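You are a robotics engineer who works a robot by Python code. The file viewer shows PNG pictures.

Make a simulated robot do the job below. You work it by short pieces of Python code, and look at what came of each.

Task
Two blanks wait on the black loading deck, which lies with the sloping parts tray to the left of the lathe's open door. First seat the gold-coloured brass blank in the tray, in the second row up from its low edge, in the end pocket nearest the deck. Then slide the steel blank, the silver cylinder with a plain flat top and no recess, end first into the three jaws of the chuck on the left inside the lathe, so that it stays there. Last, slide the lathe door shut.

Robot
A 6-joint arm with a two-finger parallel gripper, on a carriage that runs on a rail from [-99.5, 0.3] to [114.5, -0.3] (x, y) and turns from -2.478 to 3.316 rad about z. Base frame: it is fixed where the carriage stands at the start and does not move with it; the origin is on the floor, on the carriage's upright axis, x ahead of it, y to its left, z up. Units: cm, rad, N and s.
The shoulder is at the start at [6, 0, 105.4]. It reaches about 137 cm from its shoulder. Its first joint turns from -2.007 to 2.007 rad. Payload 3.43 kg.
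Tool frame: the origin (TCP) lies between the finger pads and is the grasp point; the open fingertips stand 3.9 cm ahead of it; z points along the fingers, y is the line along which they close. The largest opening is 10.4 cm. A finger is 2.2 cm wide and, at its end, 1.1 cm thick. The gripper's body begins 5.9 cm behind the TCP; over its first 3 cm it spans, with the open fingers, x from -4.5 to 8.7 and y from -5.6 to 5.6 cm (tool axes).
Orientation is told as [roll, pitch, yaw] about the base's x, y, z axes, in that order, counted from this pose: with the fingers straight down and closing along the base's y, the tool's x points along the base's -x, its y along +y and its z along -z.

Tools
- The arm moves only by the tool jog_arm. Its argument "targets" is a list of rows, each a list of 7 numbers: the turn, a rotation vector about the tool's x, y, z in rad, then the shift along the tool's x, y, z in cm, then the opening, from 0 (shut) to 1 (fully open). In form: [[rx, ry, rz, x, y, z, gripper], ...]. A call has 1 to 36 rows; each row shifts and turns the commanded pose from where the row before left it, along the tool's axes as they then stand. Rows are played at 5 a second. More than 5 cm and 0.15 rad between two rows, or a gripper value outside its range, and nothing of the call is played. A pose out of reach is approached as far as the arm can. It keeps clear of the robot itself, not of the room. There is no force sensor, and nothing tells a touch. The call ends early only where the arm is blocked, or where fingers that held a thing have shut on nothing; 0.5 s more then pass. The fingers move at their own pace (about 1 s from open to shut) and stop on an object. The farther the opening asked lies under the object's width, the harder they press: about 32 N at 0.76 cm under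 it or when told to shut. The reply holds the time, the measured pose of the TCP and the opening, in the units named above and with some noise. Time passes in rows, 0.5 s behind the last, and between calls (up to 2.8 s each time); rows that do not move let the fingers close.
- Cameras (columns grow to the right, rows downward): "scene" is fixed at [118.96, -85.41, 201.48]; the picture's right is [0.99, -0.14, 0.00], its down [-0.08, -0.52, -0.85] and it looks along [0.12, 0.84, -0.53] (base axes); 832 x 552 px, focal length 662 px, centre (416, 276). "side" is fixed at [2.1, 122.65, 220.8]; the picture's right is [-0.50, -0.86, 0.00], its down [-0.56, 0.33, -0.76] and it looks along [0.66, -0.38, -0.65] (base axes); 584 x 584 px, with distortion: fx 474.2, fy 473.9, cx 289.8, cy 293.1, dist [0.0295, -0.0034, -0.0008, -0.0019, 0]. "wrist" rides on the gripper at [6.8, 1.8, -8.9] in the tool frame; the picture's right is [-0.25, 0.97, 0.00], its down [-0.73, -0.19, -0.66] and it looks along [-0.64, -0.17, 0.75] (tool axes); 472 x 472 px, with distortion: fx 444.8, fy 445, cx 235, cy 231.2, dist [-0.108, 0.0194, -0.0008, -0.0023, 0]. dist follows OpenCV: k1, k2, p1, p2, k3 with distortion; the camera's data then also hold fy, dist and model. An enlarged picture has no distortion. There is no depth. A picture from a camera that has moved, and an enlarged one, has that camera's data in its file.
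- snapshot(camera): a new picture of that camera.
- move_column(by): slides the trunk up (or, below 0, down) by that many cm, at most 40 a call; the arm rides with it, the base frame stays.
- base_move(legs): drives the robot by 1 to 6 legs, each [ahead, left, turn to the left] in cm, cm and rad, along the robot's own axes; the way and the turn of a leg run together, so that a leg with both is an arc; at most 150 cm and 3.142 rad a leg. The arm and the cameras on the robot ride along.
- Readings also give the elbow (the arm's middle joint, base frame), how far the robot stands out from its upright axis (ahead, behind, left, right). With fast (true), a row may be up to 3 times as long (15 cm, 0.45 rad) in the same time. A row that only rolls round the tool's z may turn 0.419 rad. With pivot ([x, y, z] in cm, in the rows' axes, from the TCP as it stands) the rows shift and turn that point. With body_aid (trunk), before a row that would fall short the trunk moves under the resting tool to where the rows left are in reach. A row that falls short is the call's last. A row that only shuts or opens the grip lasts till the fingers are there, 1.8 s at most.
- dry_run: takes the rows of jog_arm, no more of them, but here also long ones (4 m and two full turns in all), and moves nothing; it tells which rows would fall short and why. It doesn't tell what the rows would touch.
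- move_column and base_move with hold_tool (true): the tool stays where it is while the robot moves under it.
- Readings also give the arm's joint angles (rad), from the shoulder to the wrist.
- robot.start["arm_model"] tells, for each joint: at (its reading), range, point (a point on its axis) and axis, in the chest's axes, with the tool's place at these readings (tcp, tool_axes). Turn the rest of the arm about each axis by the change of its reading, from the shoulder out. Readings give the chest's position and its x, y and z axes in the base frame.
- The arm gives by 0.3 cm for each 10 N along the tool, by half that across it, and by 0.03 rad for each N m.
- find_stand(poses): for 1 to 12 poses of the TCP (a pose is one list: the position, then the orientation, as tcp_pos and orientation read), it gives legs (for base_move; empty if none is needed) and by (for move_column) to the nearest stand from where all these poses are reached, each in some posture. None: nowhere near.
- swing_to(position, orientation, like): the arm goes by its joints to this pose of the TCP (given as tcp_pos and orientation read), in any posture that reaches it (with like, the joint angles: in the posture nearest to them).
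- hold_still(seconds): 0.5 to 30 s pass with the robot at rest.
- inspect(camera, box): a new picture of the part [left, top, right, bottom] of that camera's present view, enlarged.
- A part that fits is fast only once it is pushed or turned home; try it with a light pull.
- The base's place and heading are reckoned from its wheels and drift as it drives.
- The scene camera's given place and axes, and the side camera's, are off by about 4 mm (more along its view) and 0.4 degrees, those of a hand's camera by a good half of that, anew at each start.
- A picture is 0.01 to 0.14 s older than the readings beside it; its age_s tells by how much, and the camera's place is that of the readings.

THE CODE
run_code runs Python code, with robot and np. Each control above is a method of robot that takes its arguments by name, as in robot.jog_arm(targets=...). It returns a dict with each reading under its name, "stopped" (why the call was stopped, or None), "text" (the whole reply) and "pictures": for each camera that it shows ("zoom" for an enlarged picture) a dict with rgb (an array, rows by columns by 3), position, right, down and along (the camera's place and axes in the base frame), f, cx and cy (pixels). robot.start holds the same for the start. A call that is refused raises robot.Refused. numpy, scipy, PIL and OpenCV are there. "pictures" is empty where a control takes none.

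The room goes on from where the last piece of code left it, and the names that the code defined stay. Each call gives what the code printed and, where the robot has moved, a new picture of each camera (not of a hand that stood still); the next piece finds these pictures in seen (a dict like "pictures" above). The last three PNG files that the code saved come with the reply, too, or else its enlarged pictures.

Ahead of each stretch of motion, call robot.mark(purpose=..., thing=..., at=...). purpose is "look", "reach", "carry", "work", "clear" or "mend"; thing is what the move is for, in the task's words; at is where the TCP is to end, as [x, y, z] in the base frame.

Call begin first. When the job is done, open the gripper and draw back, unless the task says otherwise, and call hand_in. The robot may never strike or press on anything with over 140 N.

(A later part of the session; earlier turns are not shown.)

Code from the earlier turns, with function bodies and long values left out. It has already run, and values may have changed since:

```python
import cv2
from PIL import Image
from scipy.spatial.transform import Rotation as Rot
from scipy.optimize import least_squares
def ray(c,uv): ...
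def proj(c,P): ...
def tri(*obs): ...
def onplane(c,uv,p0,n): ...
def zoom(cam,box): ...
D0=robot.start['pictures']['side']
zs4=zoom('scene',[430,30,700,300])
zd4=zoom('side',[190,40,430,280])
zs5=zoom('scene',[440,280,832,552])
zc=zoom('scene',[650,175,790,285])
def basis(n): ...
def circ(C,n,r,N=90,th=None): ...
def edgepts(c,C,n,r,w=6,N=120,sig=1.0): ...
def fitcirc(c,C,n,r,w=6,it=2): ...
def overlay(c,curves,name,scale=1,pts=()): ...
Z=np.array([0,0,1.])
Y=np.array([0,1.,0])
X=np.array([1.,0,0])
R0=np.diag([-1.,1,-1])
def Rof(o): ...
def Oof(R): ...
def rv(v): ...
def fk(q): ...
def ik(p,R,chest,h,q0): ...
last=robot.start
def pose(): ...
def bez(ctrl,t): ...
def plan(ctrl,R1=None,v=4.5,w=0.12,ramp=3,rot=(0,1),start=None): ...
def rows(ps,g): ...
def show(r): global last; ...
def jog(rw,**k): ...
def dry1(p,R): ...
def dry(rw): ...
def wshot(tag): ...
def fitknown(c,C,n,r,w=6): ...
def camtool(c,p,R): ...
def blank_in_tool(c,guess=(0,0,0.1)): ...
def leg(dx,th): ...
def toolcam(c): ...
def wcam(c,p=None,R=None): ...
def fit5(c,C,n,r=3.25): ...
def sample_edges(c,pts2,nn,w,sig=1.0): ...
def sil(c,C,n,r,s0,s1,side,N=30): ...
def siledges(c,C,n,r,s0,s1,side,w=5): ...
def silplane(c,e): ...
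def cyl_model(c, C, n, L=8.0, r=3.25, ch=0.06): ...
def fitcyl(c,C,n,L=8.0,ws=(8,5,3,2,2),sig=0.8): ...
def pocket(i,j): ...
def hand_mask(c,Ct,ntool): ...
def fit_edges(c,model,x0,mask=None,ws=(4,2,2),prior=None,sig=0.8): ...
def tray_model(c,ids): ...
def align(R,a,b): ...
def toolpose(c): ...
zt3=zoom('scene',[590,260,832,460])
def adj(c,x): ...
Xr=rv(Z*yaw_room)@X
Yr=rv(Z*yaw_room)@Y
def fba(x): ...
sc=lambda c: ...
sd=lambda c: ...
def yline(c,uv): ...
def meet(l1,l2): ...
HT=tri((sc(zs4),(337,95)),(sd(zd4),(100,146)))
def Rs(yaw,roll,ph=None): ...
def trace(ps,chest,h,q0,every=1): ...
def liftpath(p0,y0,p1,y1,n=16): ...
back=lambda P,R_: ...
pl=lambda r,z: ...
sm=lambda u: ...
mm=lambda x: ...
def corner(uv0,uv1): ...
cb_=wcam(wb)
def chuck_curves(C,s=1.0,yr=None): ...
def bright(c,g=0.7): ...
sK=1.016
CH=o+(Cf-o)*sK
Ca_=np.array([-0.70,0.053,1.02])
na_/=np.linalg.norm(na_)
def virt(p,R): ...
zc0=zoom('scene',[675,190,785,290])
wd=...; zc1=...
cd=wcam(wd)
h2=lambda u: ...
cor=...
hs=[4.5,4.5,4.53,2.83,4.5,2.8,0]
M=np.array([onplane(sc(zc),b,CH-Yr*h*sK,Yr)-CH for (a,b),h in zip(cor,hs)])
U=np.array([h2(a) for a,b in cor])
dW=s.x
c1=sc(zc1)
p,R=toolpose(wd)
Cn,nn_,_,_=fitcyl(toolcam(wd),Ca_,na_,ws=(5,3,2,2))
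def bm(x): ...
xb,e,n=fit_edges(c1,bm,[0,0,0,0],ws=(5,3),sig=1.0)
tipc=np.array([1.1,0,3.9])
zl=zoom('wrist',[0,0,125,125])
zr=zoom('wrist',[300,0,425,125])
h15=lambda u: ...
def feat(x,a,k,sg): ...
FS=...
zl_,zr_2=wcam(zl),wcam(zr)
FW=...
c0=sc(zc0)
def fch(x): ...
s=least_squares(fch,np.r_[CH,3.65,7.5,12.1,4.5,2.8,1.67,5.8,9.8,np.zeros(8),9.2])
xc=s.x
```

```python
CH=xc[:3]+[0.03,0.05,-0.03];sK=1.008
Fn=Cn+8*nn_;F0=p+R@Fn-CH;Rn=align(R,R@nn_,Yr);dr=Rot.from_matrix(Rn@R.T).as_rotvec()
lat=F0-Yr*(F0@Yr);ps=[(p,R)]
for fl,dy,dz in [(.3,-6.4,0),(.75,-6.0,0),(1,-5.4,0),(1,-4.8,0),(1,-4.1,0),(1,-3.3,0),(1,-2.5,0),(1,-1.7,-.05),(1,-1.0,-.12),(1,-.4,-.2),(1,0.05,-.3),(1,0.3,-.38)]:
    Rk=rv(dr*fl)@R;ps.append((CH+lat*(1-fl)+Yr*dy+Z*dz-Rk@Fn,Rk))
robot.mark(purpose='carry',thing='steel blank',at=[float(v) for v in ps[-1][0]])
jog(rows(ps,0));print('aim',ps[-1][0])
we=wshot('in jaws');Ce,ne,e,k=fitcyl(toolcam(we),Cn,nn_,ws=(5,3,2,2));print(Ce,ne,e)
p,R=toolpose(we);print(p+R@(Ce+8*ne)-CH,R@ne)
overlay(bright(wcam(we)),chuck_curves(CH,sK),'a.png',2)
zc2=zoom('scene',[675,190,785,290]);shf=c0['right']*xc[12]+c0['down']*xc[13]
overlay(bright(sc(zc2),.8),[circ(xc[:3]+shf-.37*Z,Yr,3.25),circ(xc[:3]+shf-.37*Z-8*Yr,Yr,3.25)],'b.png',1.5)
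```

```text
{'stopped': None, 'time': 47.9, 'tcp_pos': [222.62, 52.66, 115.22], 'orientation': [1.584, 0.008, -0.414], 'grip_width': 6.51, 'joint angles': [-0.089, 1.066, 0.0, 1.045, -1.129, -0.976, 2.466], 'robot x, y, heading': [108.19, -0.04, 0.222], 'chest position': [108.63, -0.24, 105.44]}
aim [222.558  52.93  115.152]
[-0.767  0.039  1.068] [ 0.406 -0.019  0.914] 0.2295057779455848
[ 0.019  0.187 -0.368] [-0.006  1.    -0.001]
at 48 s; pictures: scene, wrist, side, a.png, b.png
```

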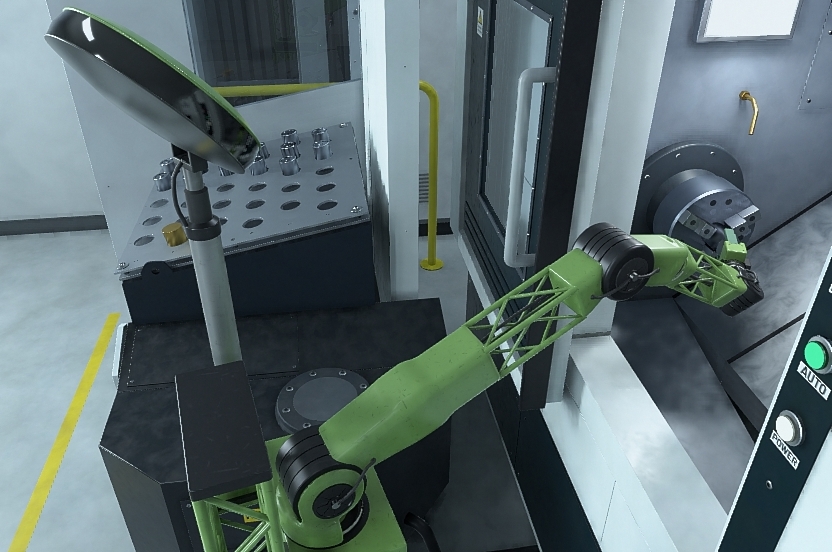

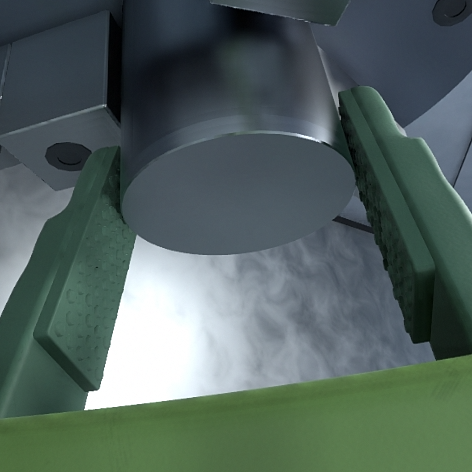

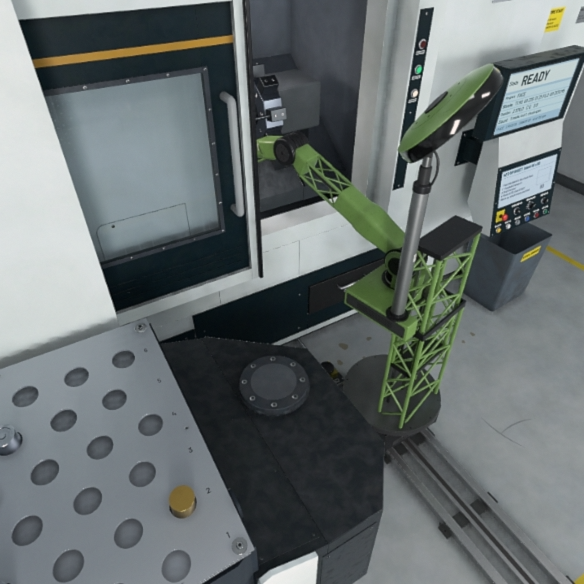

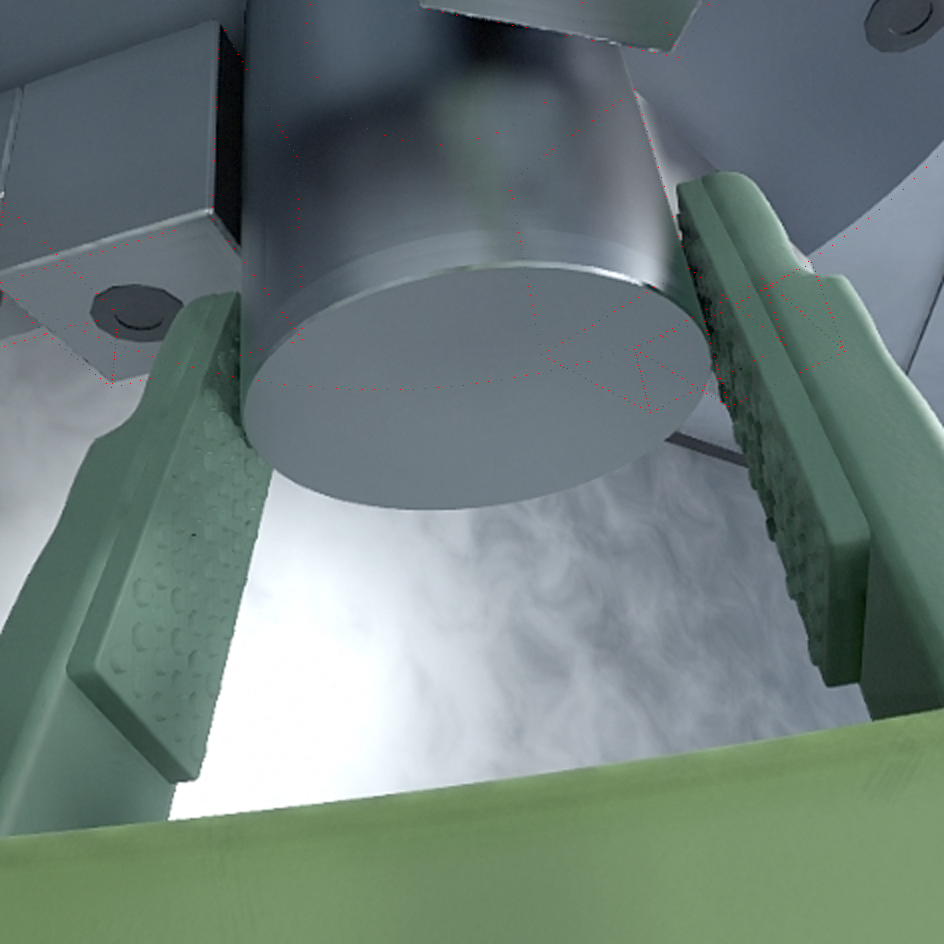

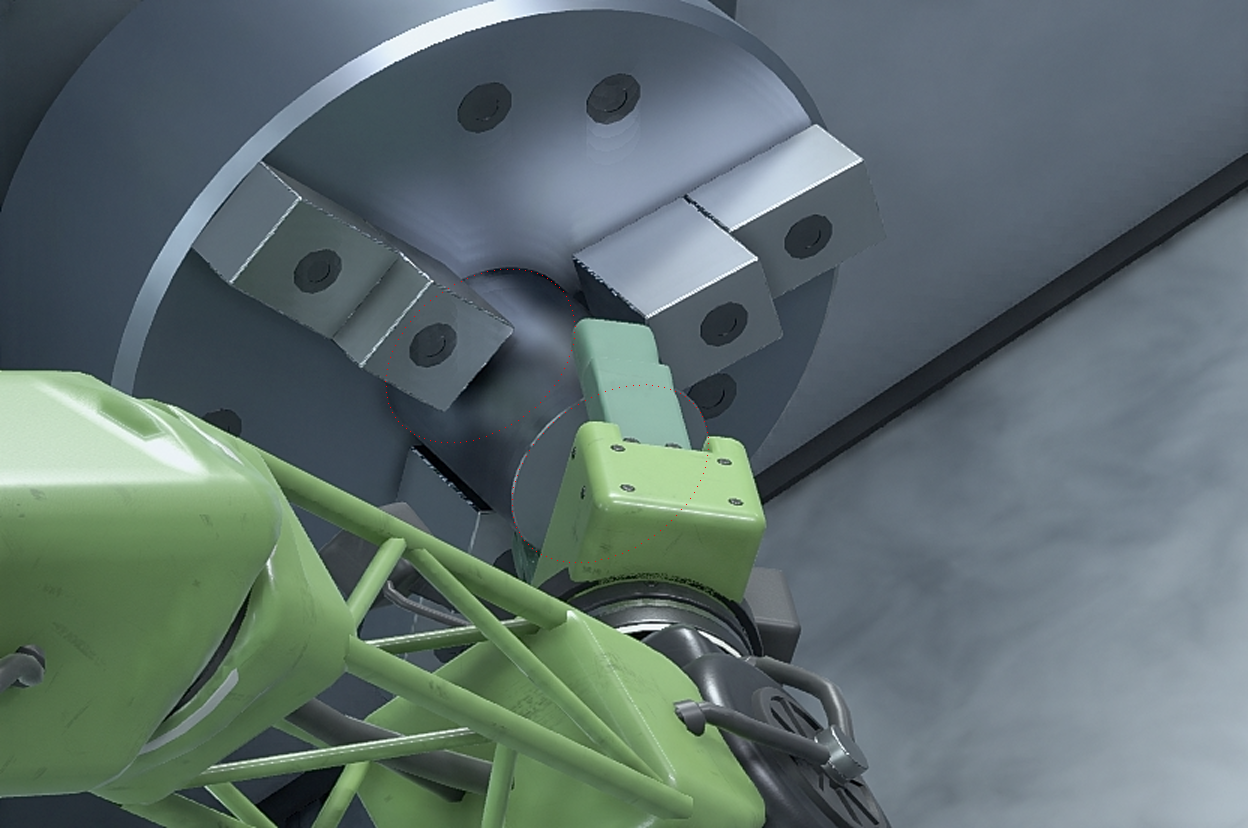

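```python
robot.mark(purpose='clear',thing='steel blank',at=[195,15,125])
jog([[0,0,0,0,0,0,0.8]])
wf=wshot('released');Cf_,nf,e,k=fitcyl(toolcam(wf),Ce,ne,ws=(12,8,5,3,2,2));print(Cf_,nf,e)
p,R=toolpose(wf);print(p+R@(Cf_+8*nf)-CH,R@nf)
t=bright(toolcam(wf));overlay(t,cyl_model(t,Cf_,nf),'a.png',2)
seat=[circ(xc[:3]+shf-.37*Z,Yr,3.25),circ(xc[:3]+shf-.37*Z-8*Yr,Yr,3.25)]
zc2=zoom('scene',[675,190,785,290]);overlay(bright(sc(zc2),.8),seat,'b.png',1.5)
zh=zoom('side',[200,75,300,175]);Image.fromarray(zh['rgb']).save('c.png')
```

```text
{'stopped': None, 'time': 49.4, 'tcp_pos': [222.51, 52.84, 115.17], 'orientation': [1.584, 0.008, -0.414], 'grip_width': 8.28, 'joint angles': [-0.091, 1.068, 0.0, 1.044, -1.129, -0.974, 2.466], 'robot x, y, heading': [108.58, -0.3, 0.224], 'chest position': [108.59, -0.22, 105.38]}
[-0.994  0.091  0.995] [ 0.406 -0.019  0.914] 0.03450522334044222
[ 0.144  0.17  -0.332] [-0.005  1.    -0.003]
at 49 s; pictures: scene, wrist, side, a.png, b.png, c.png
```

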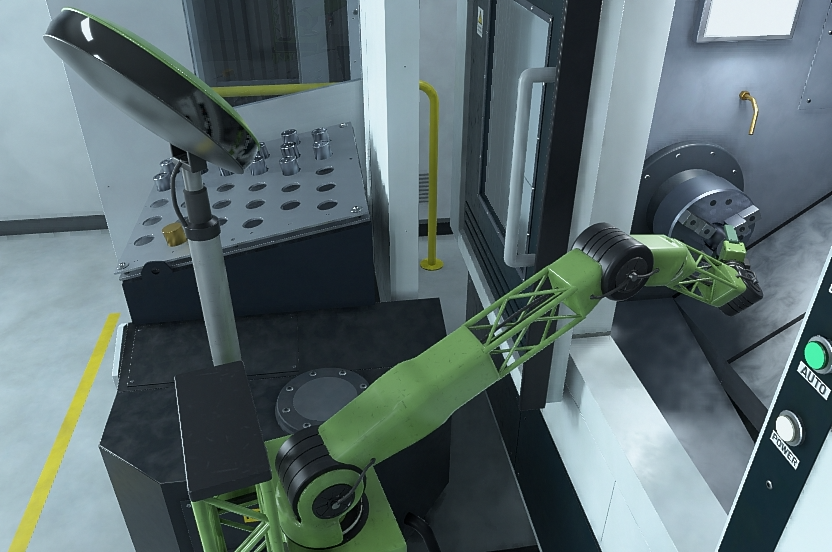

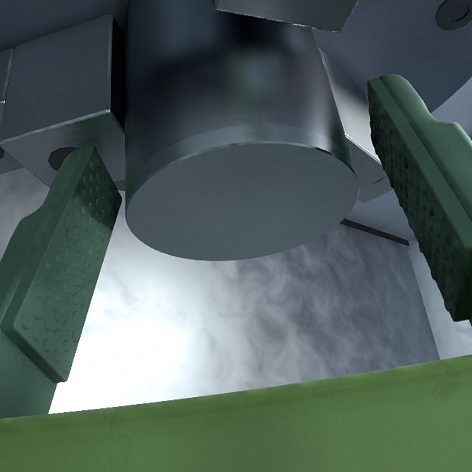

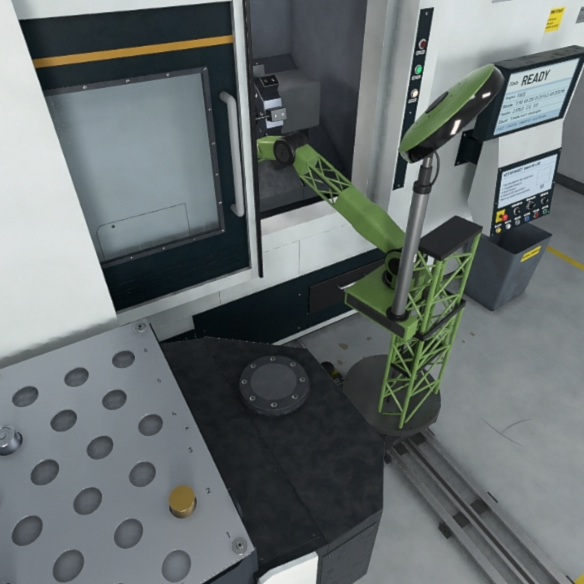

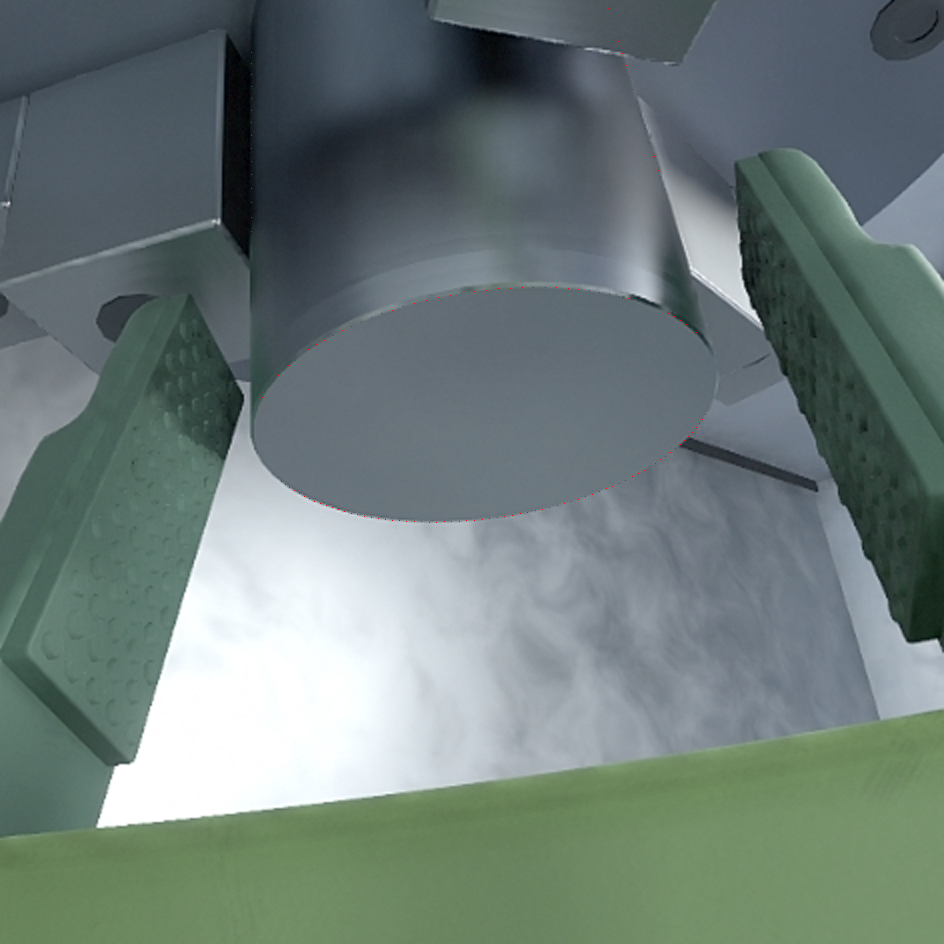

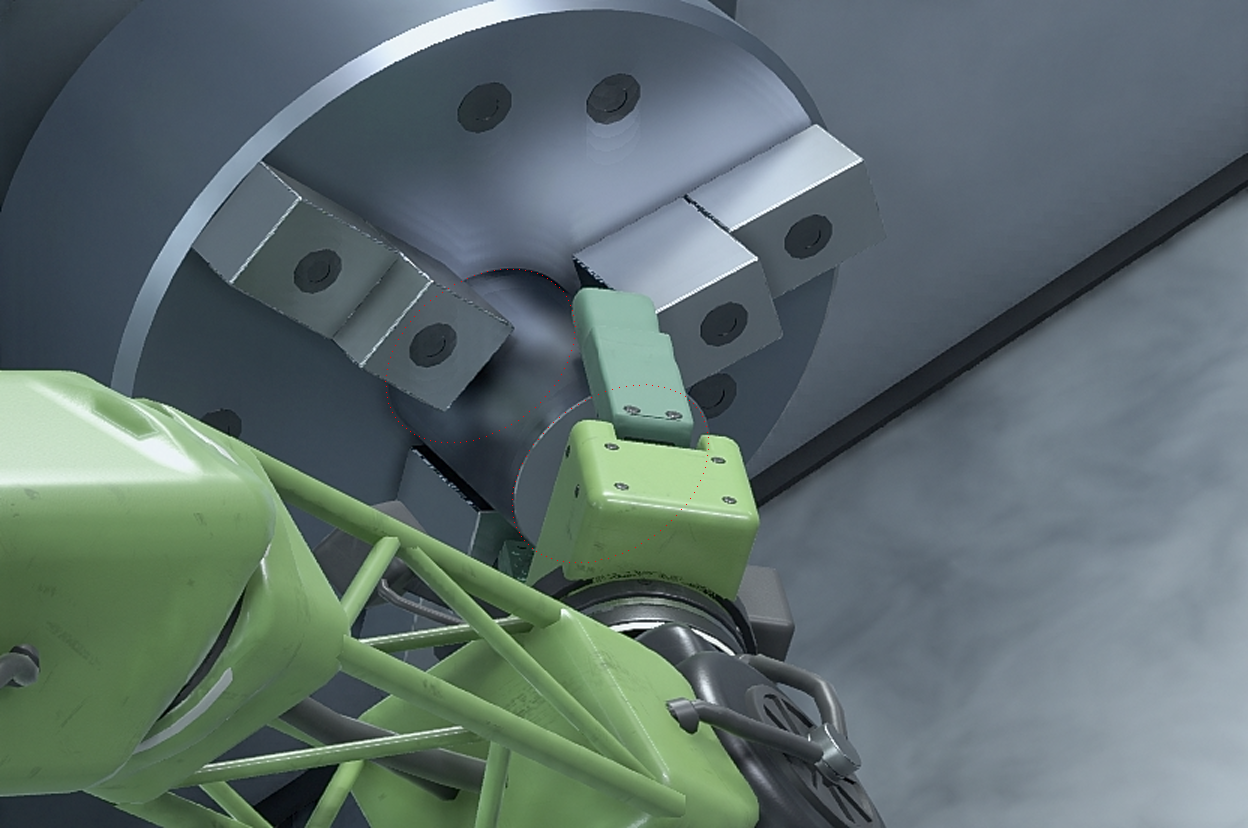

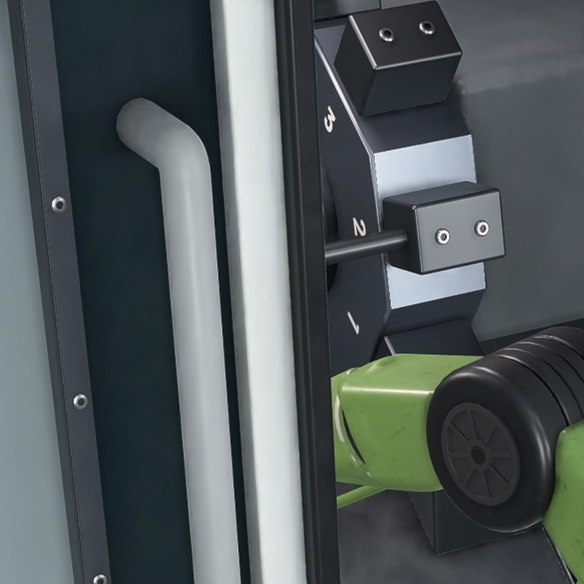

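```python
def vline(*obs):
    A=[];b=[]
    for c,uv in obs:
        o,d=ray(c,uv);m=np.cross(d,Z);m/=np.linalg.norm(m);A.append(m[:2]);b.append(m@o)
    return np.linalg.lstsq(np.array(A),np.array(b),rcond=None)[0]
print('trim left',vline((cb_,h2((100,183))),(sd(zh),(247,300))),'black left',vline((cb_,h2((100,219))),(sd(zh),(297,300))),'black right',vline((cb_,h2((100,250))),(sd(zh),(322,300)),(sc(zs4),(375,276))))
print('bar',vline((sd(zh),(197.5,300)),(sc(zs4),(319.5,276))),'dia',np.linalg.norm(onplane(sd(zh),(172,300),HT[0],zh['along'])-onplane(sd(zh),(223,300),HT[0],zh['along'])))
Pf=tri((sc(zs5),(392,408)),(sd(zd4),(265.5,486)))[0];print('front wall',Pf,'stop',onplane(sd(zd4),(440,440),Pf,Xr),'opening right',onplane(sd(zd4),(425,395),Pf,Xr))
Pp=tri((sc(zs5),(704,415)),(sd(zd4),(535,177)))[0];print(Pp,'panel left edge',onplane(sd(zd4),(474,464),Pp,Xr))
def Rd(psi): return rv(Z*psi)@rv(-Y*np.pi/2)@R0
p,R=toolpose(wf);cN=np.array(last['chest position']);ax=np.array(last['chest axes']);hN=np.arctan2(ax[0][1],ax[0][0])
cD=np.array([42.,-0.1,105.4]);hD=0.095;Tz=rv(Z*(hD-hN));fw=lambda P,R_:(Tz@(P-cN)+cD,Tz@R_);bk=lambda P,R_:(Tz.T@(P-cD)+cN,Tz.T@R_)
BAR=np.array([163.8,51.6,127.])
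dr=Rot.from_matrix(R.T@Tz.T@Rd(.35)).as_rotvec();Rm=R@rv(dr*0.45);pm=np.array([205.,31,120])
pa_=plan([p-R[:,2]*12,pm],Rm,rot=(0.22,1),w=0.14,ramp=2,start=(p,R));q=trace(pa_,cN,hN,last['joint angles'],3)
print('tips y',[(pm+Rm@np.array([0,s*5,3.9])).round(1) for s in (1,-1)],'cam',pm+Rm@np.array([10,2,-11]),'after base',fw(pm,Rm)[0])
pre=BAR-Rd(.35)[:,2]*11
pb_=plan([pre-[9,6,0],pre],Rd(.35),rot=(0,.95),w=0.14,ramp=2,start=fw(pm,Rm));q=trace(pb_,cD,hD,q,3)
sl=[(BAR-Yr*76.5*t-Rd(.35-.5*t)[:,2]*1.8,Rd(.35-.5*t)) for t in np.linspace(0,1,8)];q=trace(sl,cD,hD,q,1)
print(dry(rows(pa_+[bk(*k) for k in pb_[1:]+sl],.8)))
```

```text
trim left [168.042  45.937] black left [166.993  42.79 ] black right [166.375  41.084]
bar [163.382  51.535] dia 3.1329467511580718
front wall [180.745  11.624  80.223] stop [180.61  -36.466  76.797] opening right [180.627 -30.361  90.479]
[167.164 -40.242 141.492] panel left edge [167.177 -35.52   77.86 ]
0 [222.56   52.943 115.188] [-0.091  1.069  1.041 -1.129 -0.973  2.466] 0.0
3 [218.637  45.873 115.61 ] [-0.036  0.973  1.266 -1.101 -1.054  2.321] 0.0
6 [212.407  38.084 117.316] [ 0.008  0.816  1.561 -1.017 -0.991  1.838] 0.0
9 [205.735  31.638 119.714] [ 0.04   0.681  1.802 -0.872 -0.959  1.382] 0.0
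10 [205.  31. 120.] [ 0.044  0.668  1.824 -0.863 -0.962  1.354] 0.0
max step [0.026 0.059 0.    0.115 0.057 0.038 0.173]
tips y [array([205.4,  36.4, 123.3]), array([209.6,  31.4, 115.7])] cam [190.681  28.1   116.599] after base [141.592  18.635 120.02 ]
0 [141.592  18.635 120.02 ] [ 0.044  0.668  1.824 -0.863 -0.962  1.354] 0.0
3 [142.932  26.958 122.457] [-0.082  0.655  1.781 -0.637 -0.826  1.063] 0.0
6 [146.036  37.621 125.277] [-0.242  0.688  1.655 -0.188 -0.701  0.411] 0.0
9 [152.577  47.181 126.982] [-0.341  0.806  1.383  0.148 -0.623 -0.121] 0.0
10 [153.467  47.828 127.   ] [-0.343  0.82   1.349  0.156 -0.604 -0.129] 0.0
max step [0.064 0.045 0.    0.103 0.153 0.07  0.233]
0 [162.109  50.983 127.   ] [-0.335  0.964  1.013  0.201 -0.414 -0.185] 0.0
1 [162.039  40.177 127.   ] [-0.252  0.895  1.174  0.143 -0.503 -0.125] 0.0
2 [161.977  29.373 127.   ] [-0.162  0.847  1.286  0.094 -0.564 -0.08 ] 0.0
3 [161.925  18.571 127.   ] [-0.068  0.816  1.359  0.047 -0.604 -0.039] 0.0
4 [161.881   7.77  127.   ] [ 0.031  0.799  1.397 -0.    -0.626  0.   ] 0.0
5 [161.847  -3.03  127.   ] [ 0.131  0.796  1.404 -0.049 -0.63   0.04 ] 0.0
6 [161.822 -13.83  127.   ] [ 0.231  0.808  1.378 -0.098 -0.617  0.08 ] 0.0
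7 [161.806 -24.631 127.   ] [ 0.327  0.833  1.319 -0.149 -0.586  0.124] 0.0
max step [0.1   0.069 0.    0.161 0.059 0.089 0.059]
every row is in reach
at 49 s; pictures: scene, wrist, side
```

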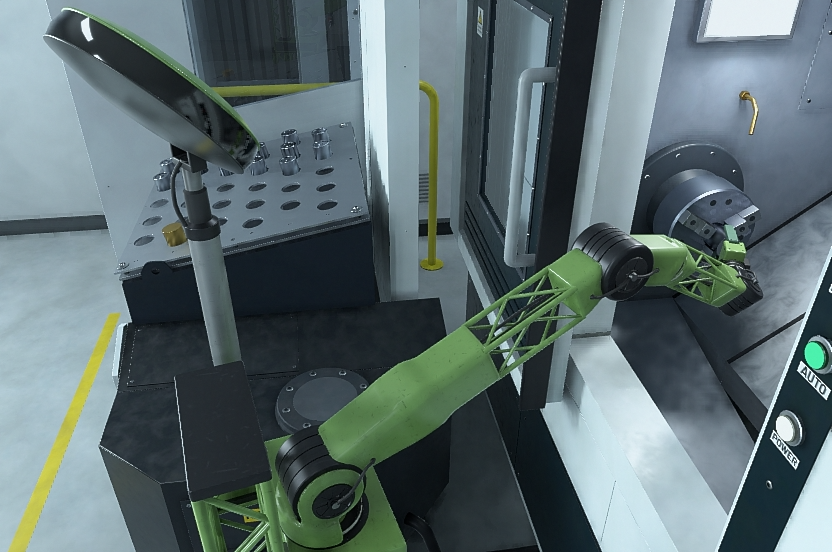

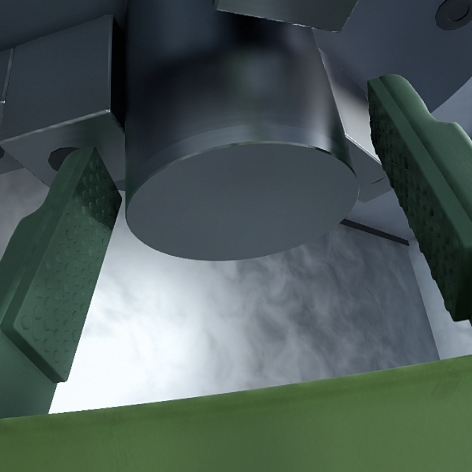

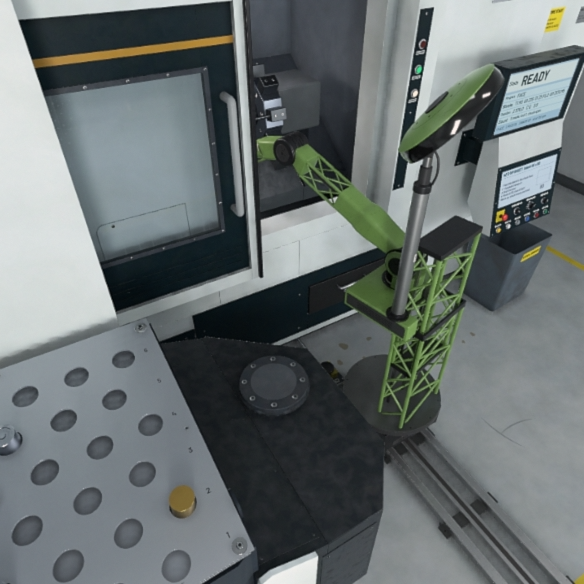

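```python
robot.mark(purpose='clear',thing='steel blank',at=[float(v) for v in pm])
jog(rows(pa_,0.8))
zc3=zoom('scene',[675,190,785,290]);overlay(bright(sc(zc3),.8),seat,'a.png',1.2)
c3=sc(zc3);Cr,rr,e=fitcirc(c3,xc[:3]+shf-.37*Z-8*Yr,Yr,3.22,w=6);dv=Cr-(xc[:3]+shf-.37*Z-8*Yr);print('rear face vs seat',dv,rr,e)
if last['stopped'] is None and np.linalg.norm(dv)<0.4 and e<0.03:
    BAR=np.array([163.6,51.55,127.])
    robot.mark(purpose='reach',thing='lathe door handle',at=[161.9,50.9,127])
    show(robot.base_move(legs=[leg(42-cN[0],hD-hN)]))
    ax=np.array(last['chest axes']);hD2=np.arctan2(ax[0][1],ax[0][0]);print(hD2)
    wg=wshot('before door')
    pre=BAR-Rd(.35)[:,2]*10.5
    pb_=plan([pre-[9,6,0],pre],Rd(.35),rot=(0,.95),w=0.14,ramp=2);rw=rows(pb_,0.62);t=dry(rw);print(t)
    if t.startswith('every') and last['stopped'] is None:
        jog(rw);wh=wshot('at handle')
        ch_=wcam(wh);overlay(bright(ch_),[sil(ch_,BAR,Z,1.57,-8,35,s_,200) for s_ in (1,-1)],'b.png',2)
```

```text
{'stopped': None, 'time': 51.7, 'tcp_pos': [204.92, 30.8, 119.82], 'orientation': [1.403, -0.691, -0.604], 'grip_width': 8.28, 'joint angles': [0.044, 0.67, 0.0, 1.827, -0.859, -0.97, 1.347], 'robot x, y, heading': [108.58, -0.3, 0.224], 'chest position': [108.57, -0.23, 105.38]}
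rear face vs seat [ 0.009 -0.     0.1  ] 3.253612234399672 0.010666703504702335
{'stopped': None, 'time': 55.7, 'tcp_pos': [141.37, 18.85, 119.76], 'orientation': [1.404, -0.689, -0.73], 'grip_width': 8.28, 'joint angles': [0.044, 0.67, 0.0, 1.827, -0.86, -0.969, 1.351], 'robot x, y, heading': [41.6, -0.15, 0.099], 'chest position': [41.83, 0.03, 105.36]}
0.09685265547680895
every row is in reach
{'stopped': None, 'time': 58.7, 'tcp_pos': [153.75, 47.83, 127.02], 'orientation': [-2.23, -1.569, 2.58], 'grip_width': 6.48, 'joint angles': [-0.339, 0.826, 0.0, 1.333, 0.154, -0.595, -0.129], 'robot x, y, heading': [41.57, -0.14, 0.097], 'chest position': [41.81, 0.03, 105.36]}
at 59 s; pictures: scene, wrist, side, a.png, b.png
```

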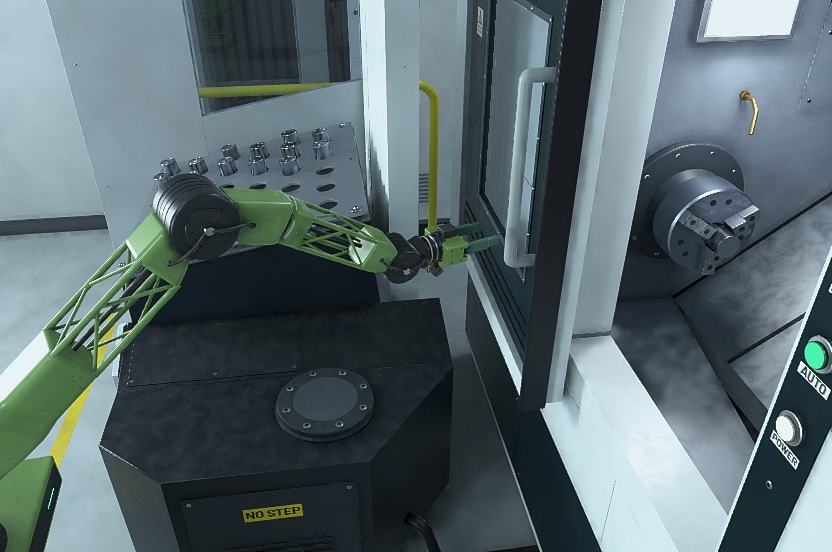

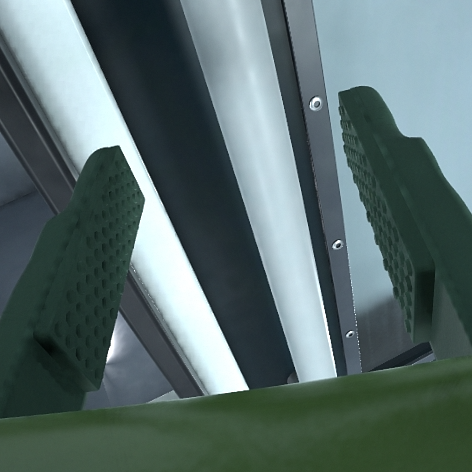

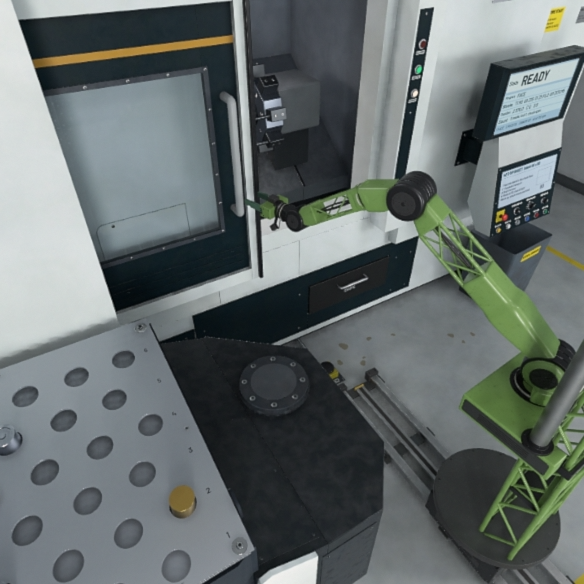

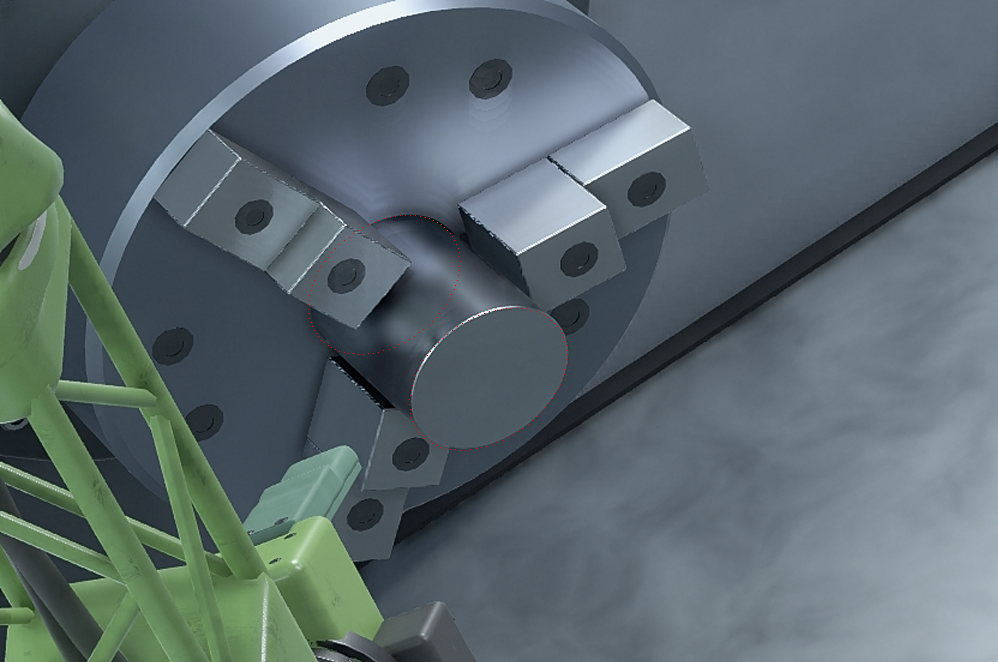

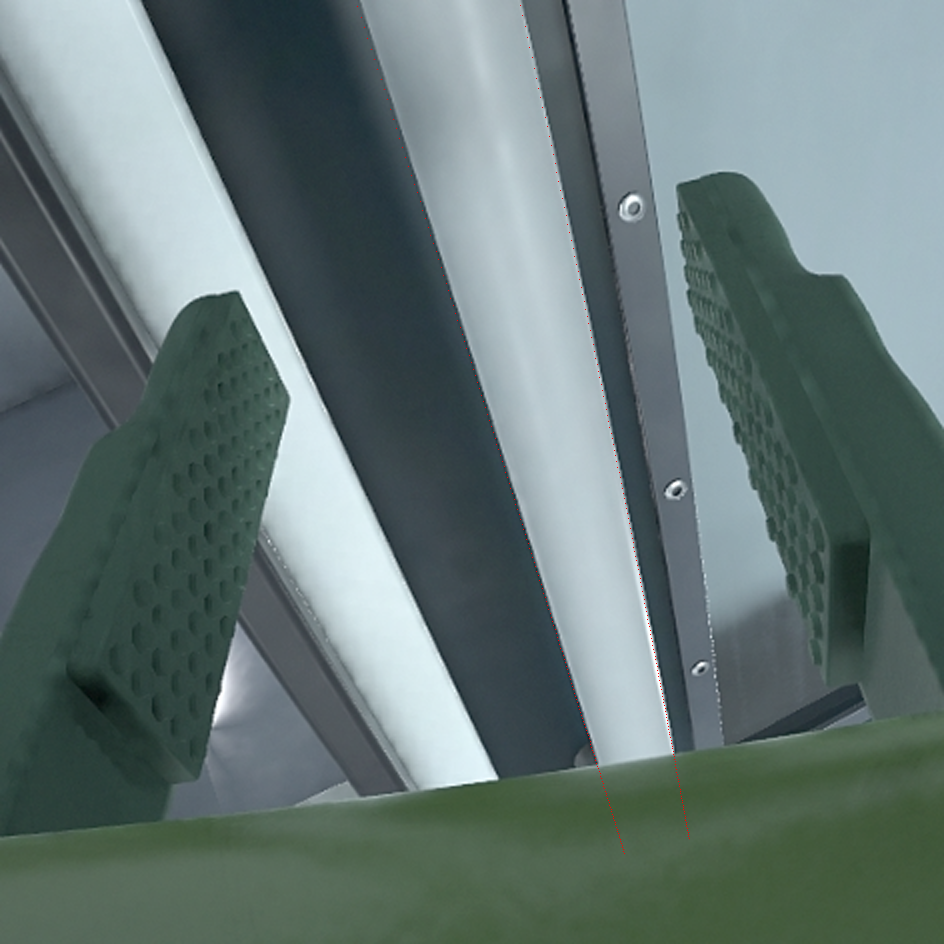

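```python
p,R=toolpose(wh);BAR=np.array([163.7,51.62,127.])
g0=BAR-Rd(.35)[:,2]*1.5
robot.mark(purpose='reach',thing='lathe door handle',at=[float(v) for v in g0])
jog(rows(plan([g0],Rd(.35),v=3.2,ramp=2,start=(p,R)),0.62)+[[0,0,0,0,0,0,0.25]])
def dpose(s): 
    Rk=Rd(.35-.5*s/76.5);return BAR-Yr*s-Rk[:,2]*1.5,Rk
n=26;k=np.arange(n);v=np.minimum(1,np.minimum(k+.5,n-k-.5)/5);ss=np.r_[0,np.cumsum(v)]/v.sum()*69
rw=rows([dpose(s) for s in ss],0.25);t=dry(rw);print(t)
if t.startswith('every') and 2.7<last['grip_width']<3.5:
    robot.mark(purpose='work',thing='lathe door',at=[float(v) for v in dpose(76)[0]])
    jog(rw);print('aim',dpose(69)[0])
a=zoom('side',[320,150,440,270]);b=zoom('scene',[560,250,832,552]);zdA,zdB=a,b
```

```text
{'stopped': None, 'time': 61.2, 'tcp_pos': [162.16, 51.13, 126.8], 'orientation': [-1.049, -1.57, 1.399], 'grip_width': 3.1, 'joint angles': [-0.333, 0.969, 0.0, 1.005, 0.206, -0.41, -0.19], 'robot x, y, heading': [41.57, -0.15, 0.097], 'chest position': [41.8, 0.03, 105.36]}
every row is in reach
{'stopped': None, 'time': 66.7, 'tcp_pos': [161.49, -16.52, 126.9], 'orientation': [-0.059, -1.569, -0.03], 'grip_width': 3.1, 'joint angles': [0.262, 0.812, 0.0, 1.37, -0.134, -0.611, 0.11], 'robot x, y, heading': [41.57, -0.14, 0.099], 'chest position': [41.79, 0.08, 105.36]}
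aim [162.014 -17.229 127.   ]
at 67 s; pictures: scene, wrist, side, 161_zoom.png, 162_zoom.png
```

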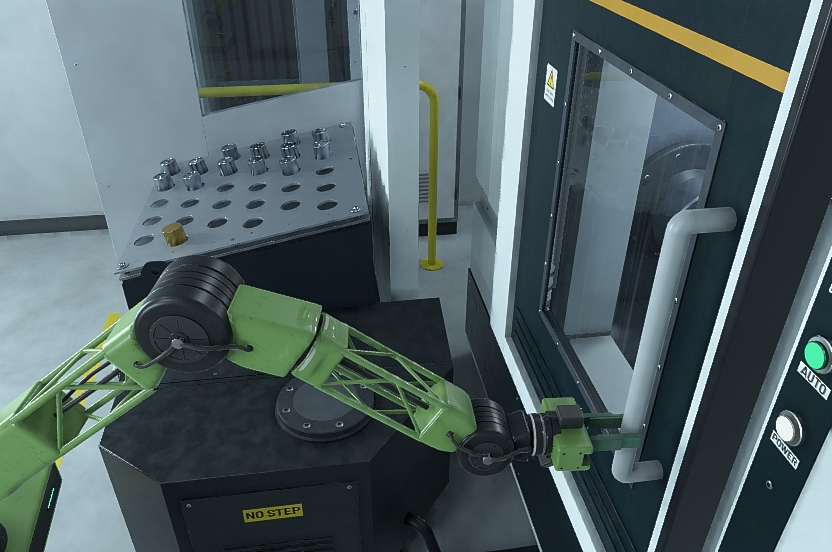

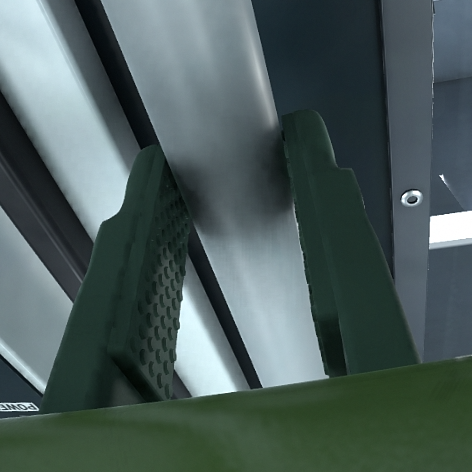

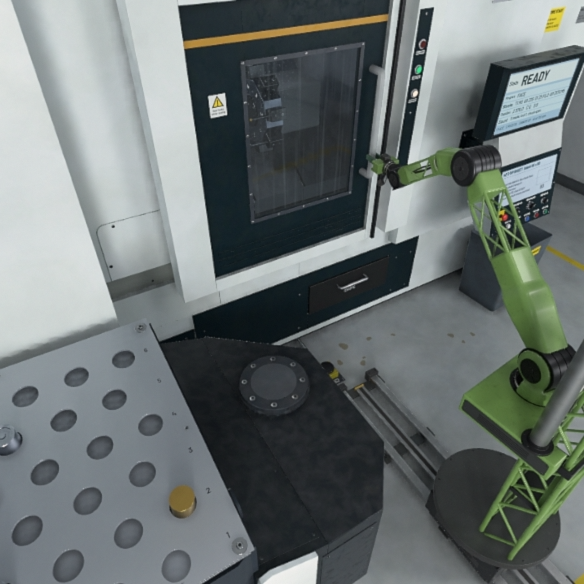

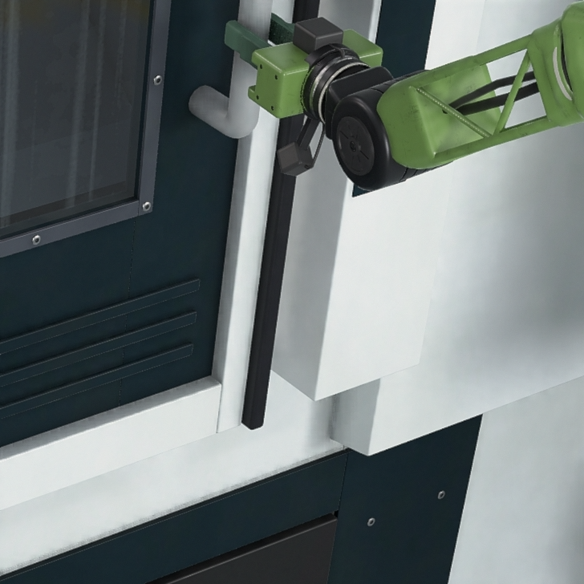

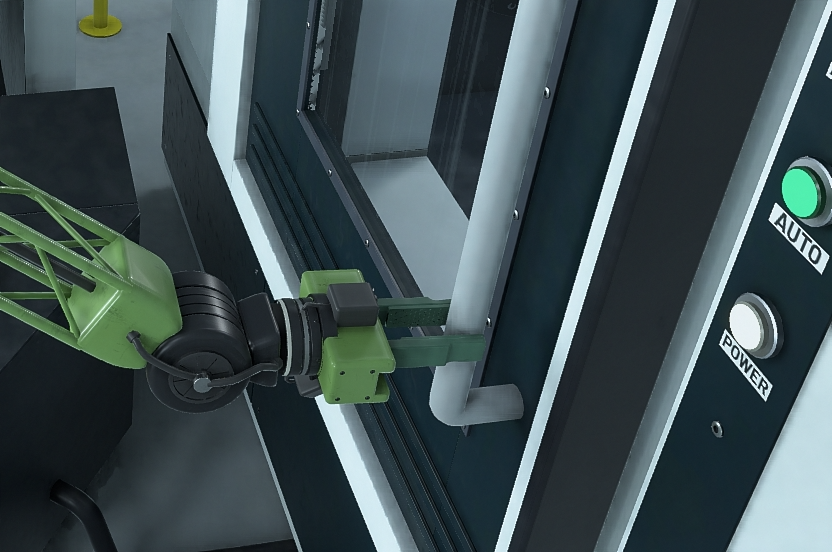

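```python
A=sd(zdA)
e1=onplane(A,(262,427),[166.4,0,0],X);e2=onplane(A,(315,401),[167.2,0,0],X);print(e1,e2,e1[1]-e2[1])
print(vline((A,(275,330)),(sc(zdB),(619,276))),vline((A,(326,330)),(sc(zdB),(712,276))))
wi=wshot('door');print(toolpose(wi)[0],Rot.from_matrix(toolpose(wi)[1]@dpose(69)[1].T).as_rotvec())
ss=[69,70,72,74,76,77,78,79,80];print(dry(rows([dpose(s) for s in ss],0.25)))
```

```text
[166.4   -27.392  76.929] [167.2   -35.58   77.228] 8.188577284505527
[167.062 -28.005] [167.174 -35.611]
[161.645 -16.523 126.988] [-0.001  0.005  0.018]
every row is in reach
at 67 s; pictures: scene, wrist, side
```

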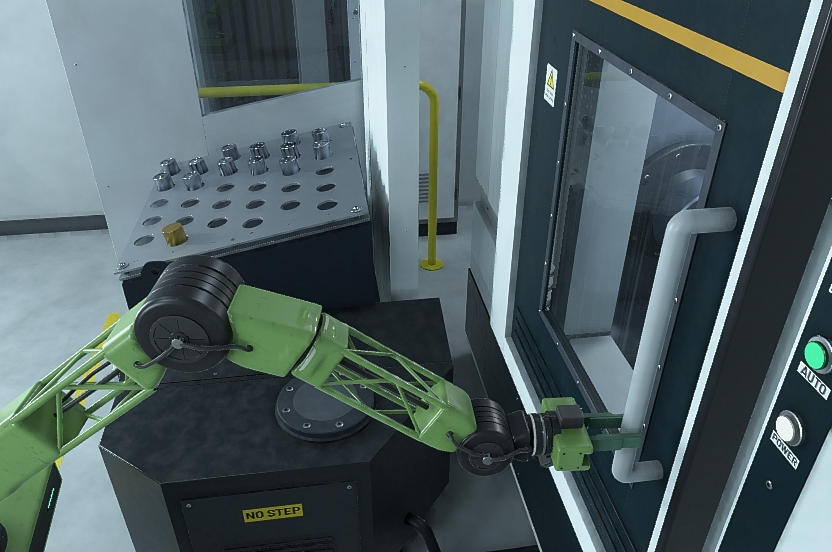

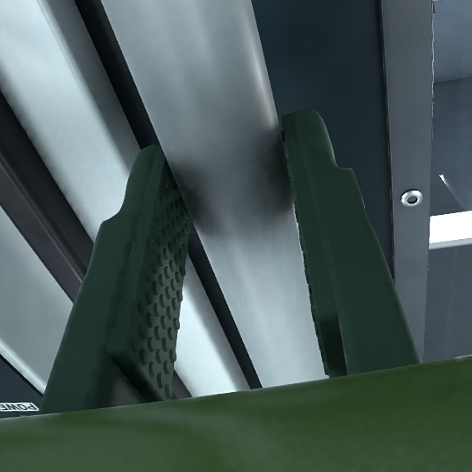

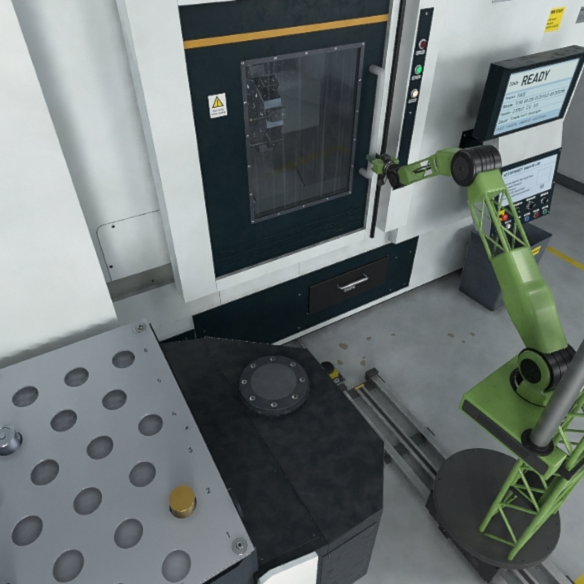

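```python
zL=zoom('side',[150,230,250,330]);zT=zoom('side',[360,0,460,100]);zG=zoom('side',[355,205,405,255])
print(onplane(sd(D0),(185,303),[168.2,0,0],X),onplane(sc(zt3),(221,209),[0,0,90.5],Z))
```

```text
[168.2    80.7    76.723] [194.602  52.038  90.5  ]
at 67 s; pictures: 167_zoom.png, 168_zoom.png, 169_zoom.png
```

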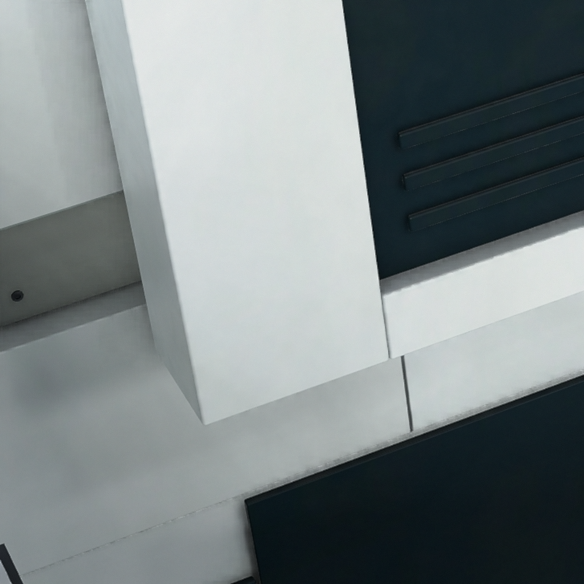

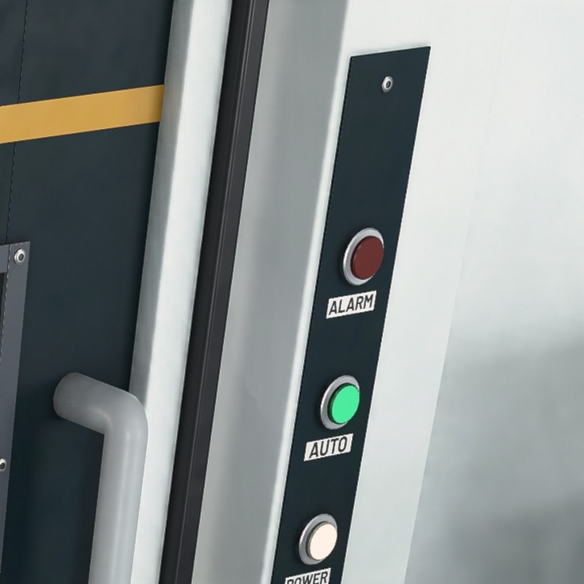

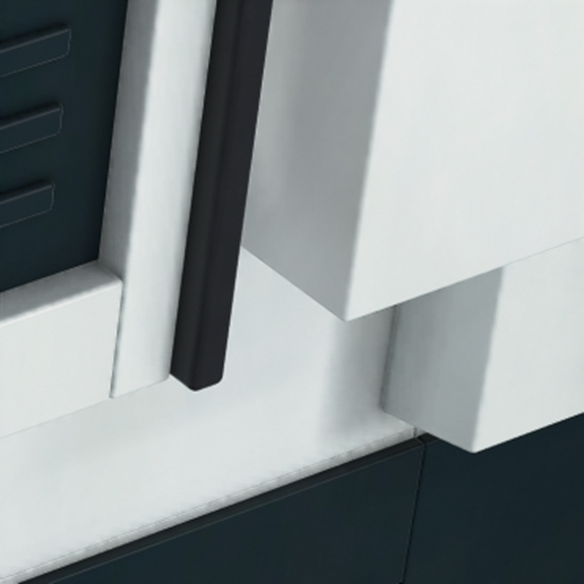

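```python
A=sd(zG);print(onplane(A,(222,382),[0,0,77.1],Z),onplane(A,(346,321),[0,0,77.1],Z))
ss=[69,69.4,70.4,71.7,73,74.1,74.9,75.4,75.7]
jog(rows([dpose(s) for s in ss],0.25));print('aim',dpose(ss[-1])[0],'lag',pose()[0]-dpose(ss[-1])[0])
zG2=zoom('side',[355,205,405,255]);zB2=zoom('scene',[680,400,832,552])
```

```text
[166.29  -27.413  77.1  ] [167.418 -35.728  77.1  ]
{'stopped': None, 'time': 68.7, 'tcp_pos': [161.54, -23.46, 126.86], 'orientation': [-0.098, -1.562, -0.036], 'grip_width': 3.1, 'joint angles': [0.321, 0.829, 0.0, 1.328, -0.166, -0.583, 0.138], 'robot x, y, heading': [41.57, -0.15, 0.097], 'chest position': [41.79, 0.07, 105.36]}
aim [162.004 -23.863 127.   ] lag [-0.464  0.403 -0.14 ]
at 69 s; pictures: scene, wrist, side, 171_zoom.png, 172_zoom.png
```

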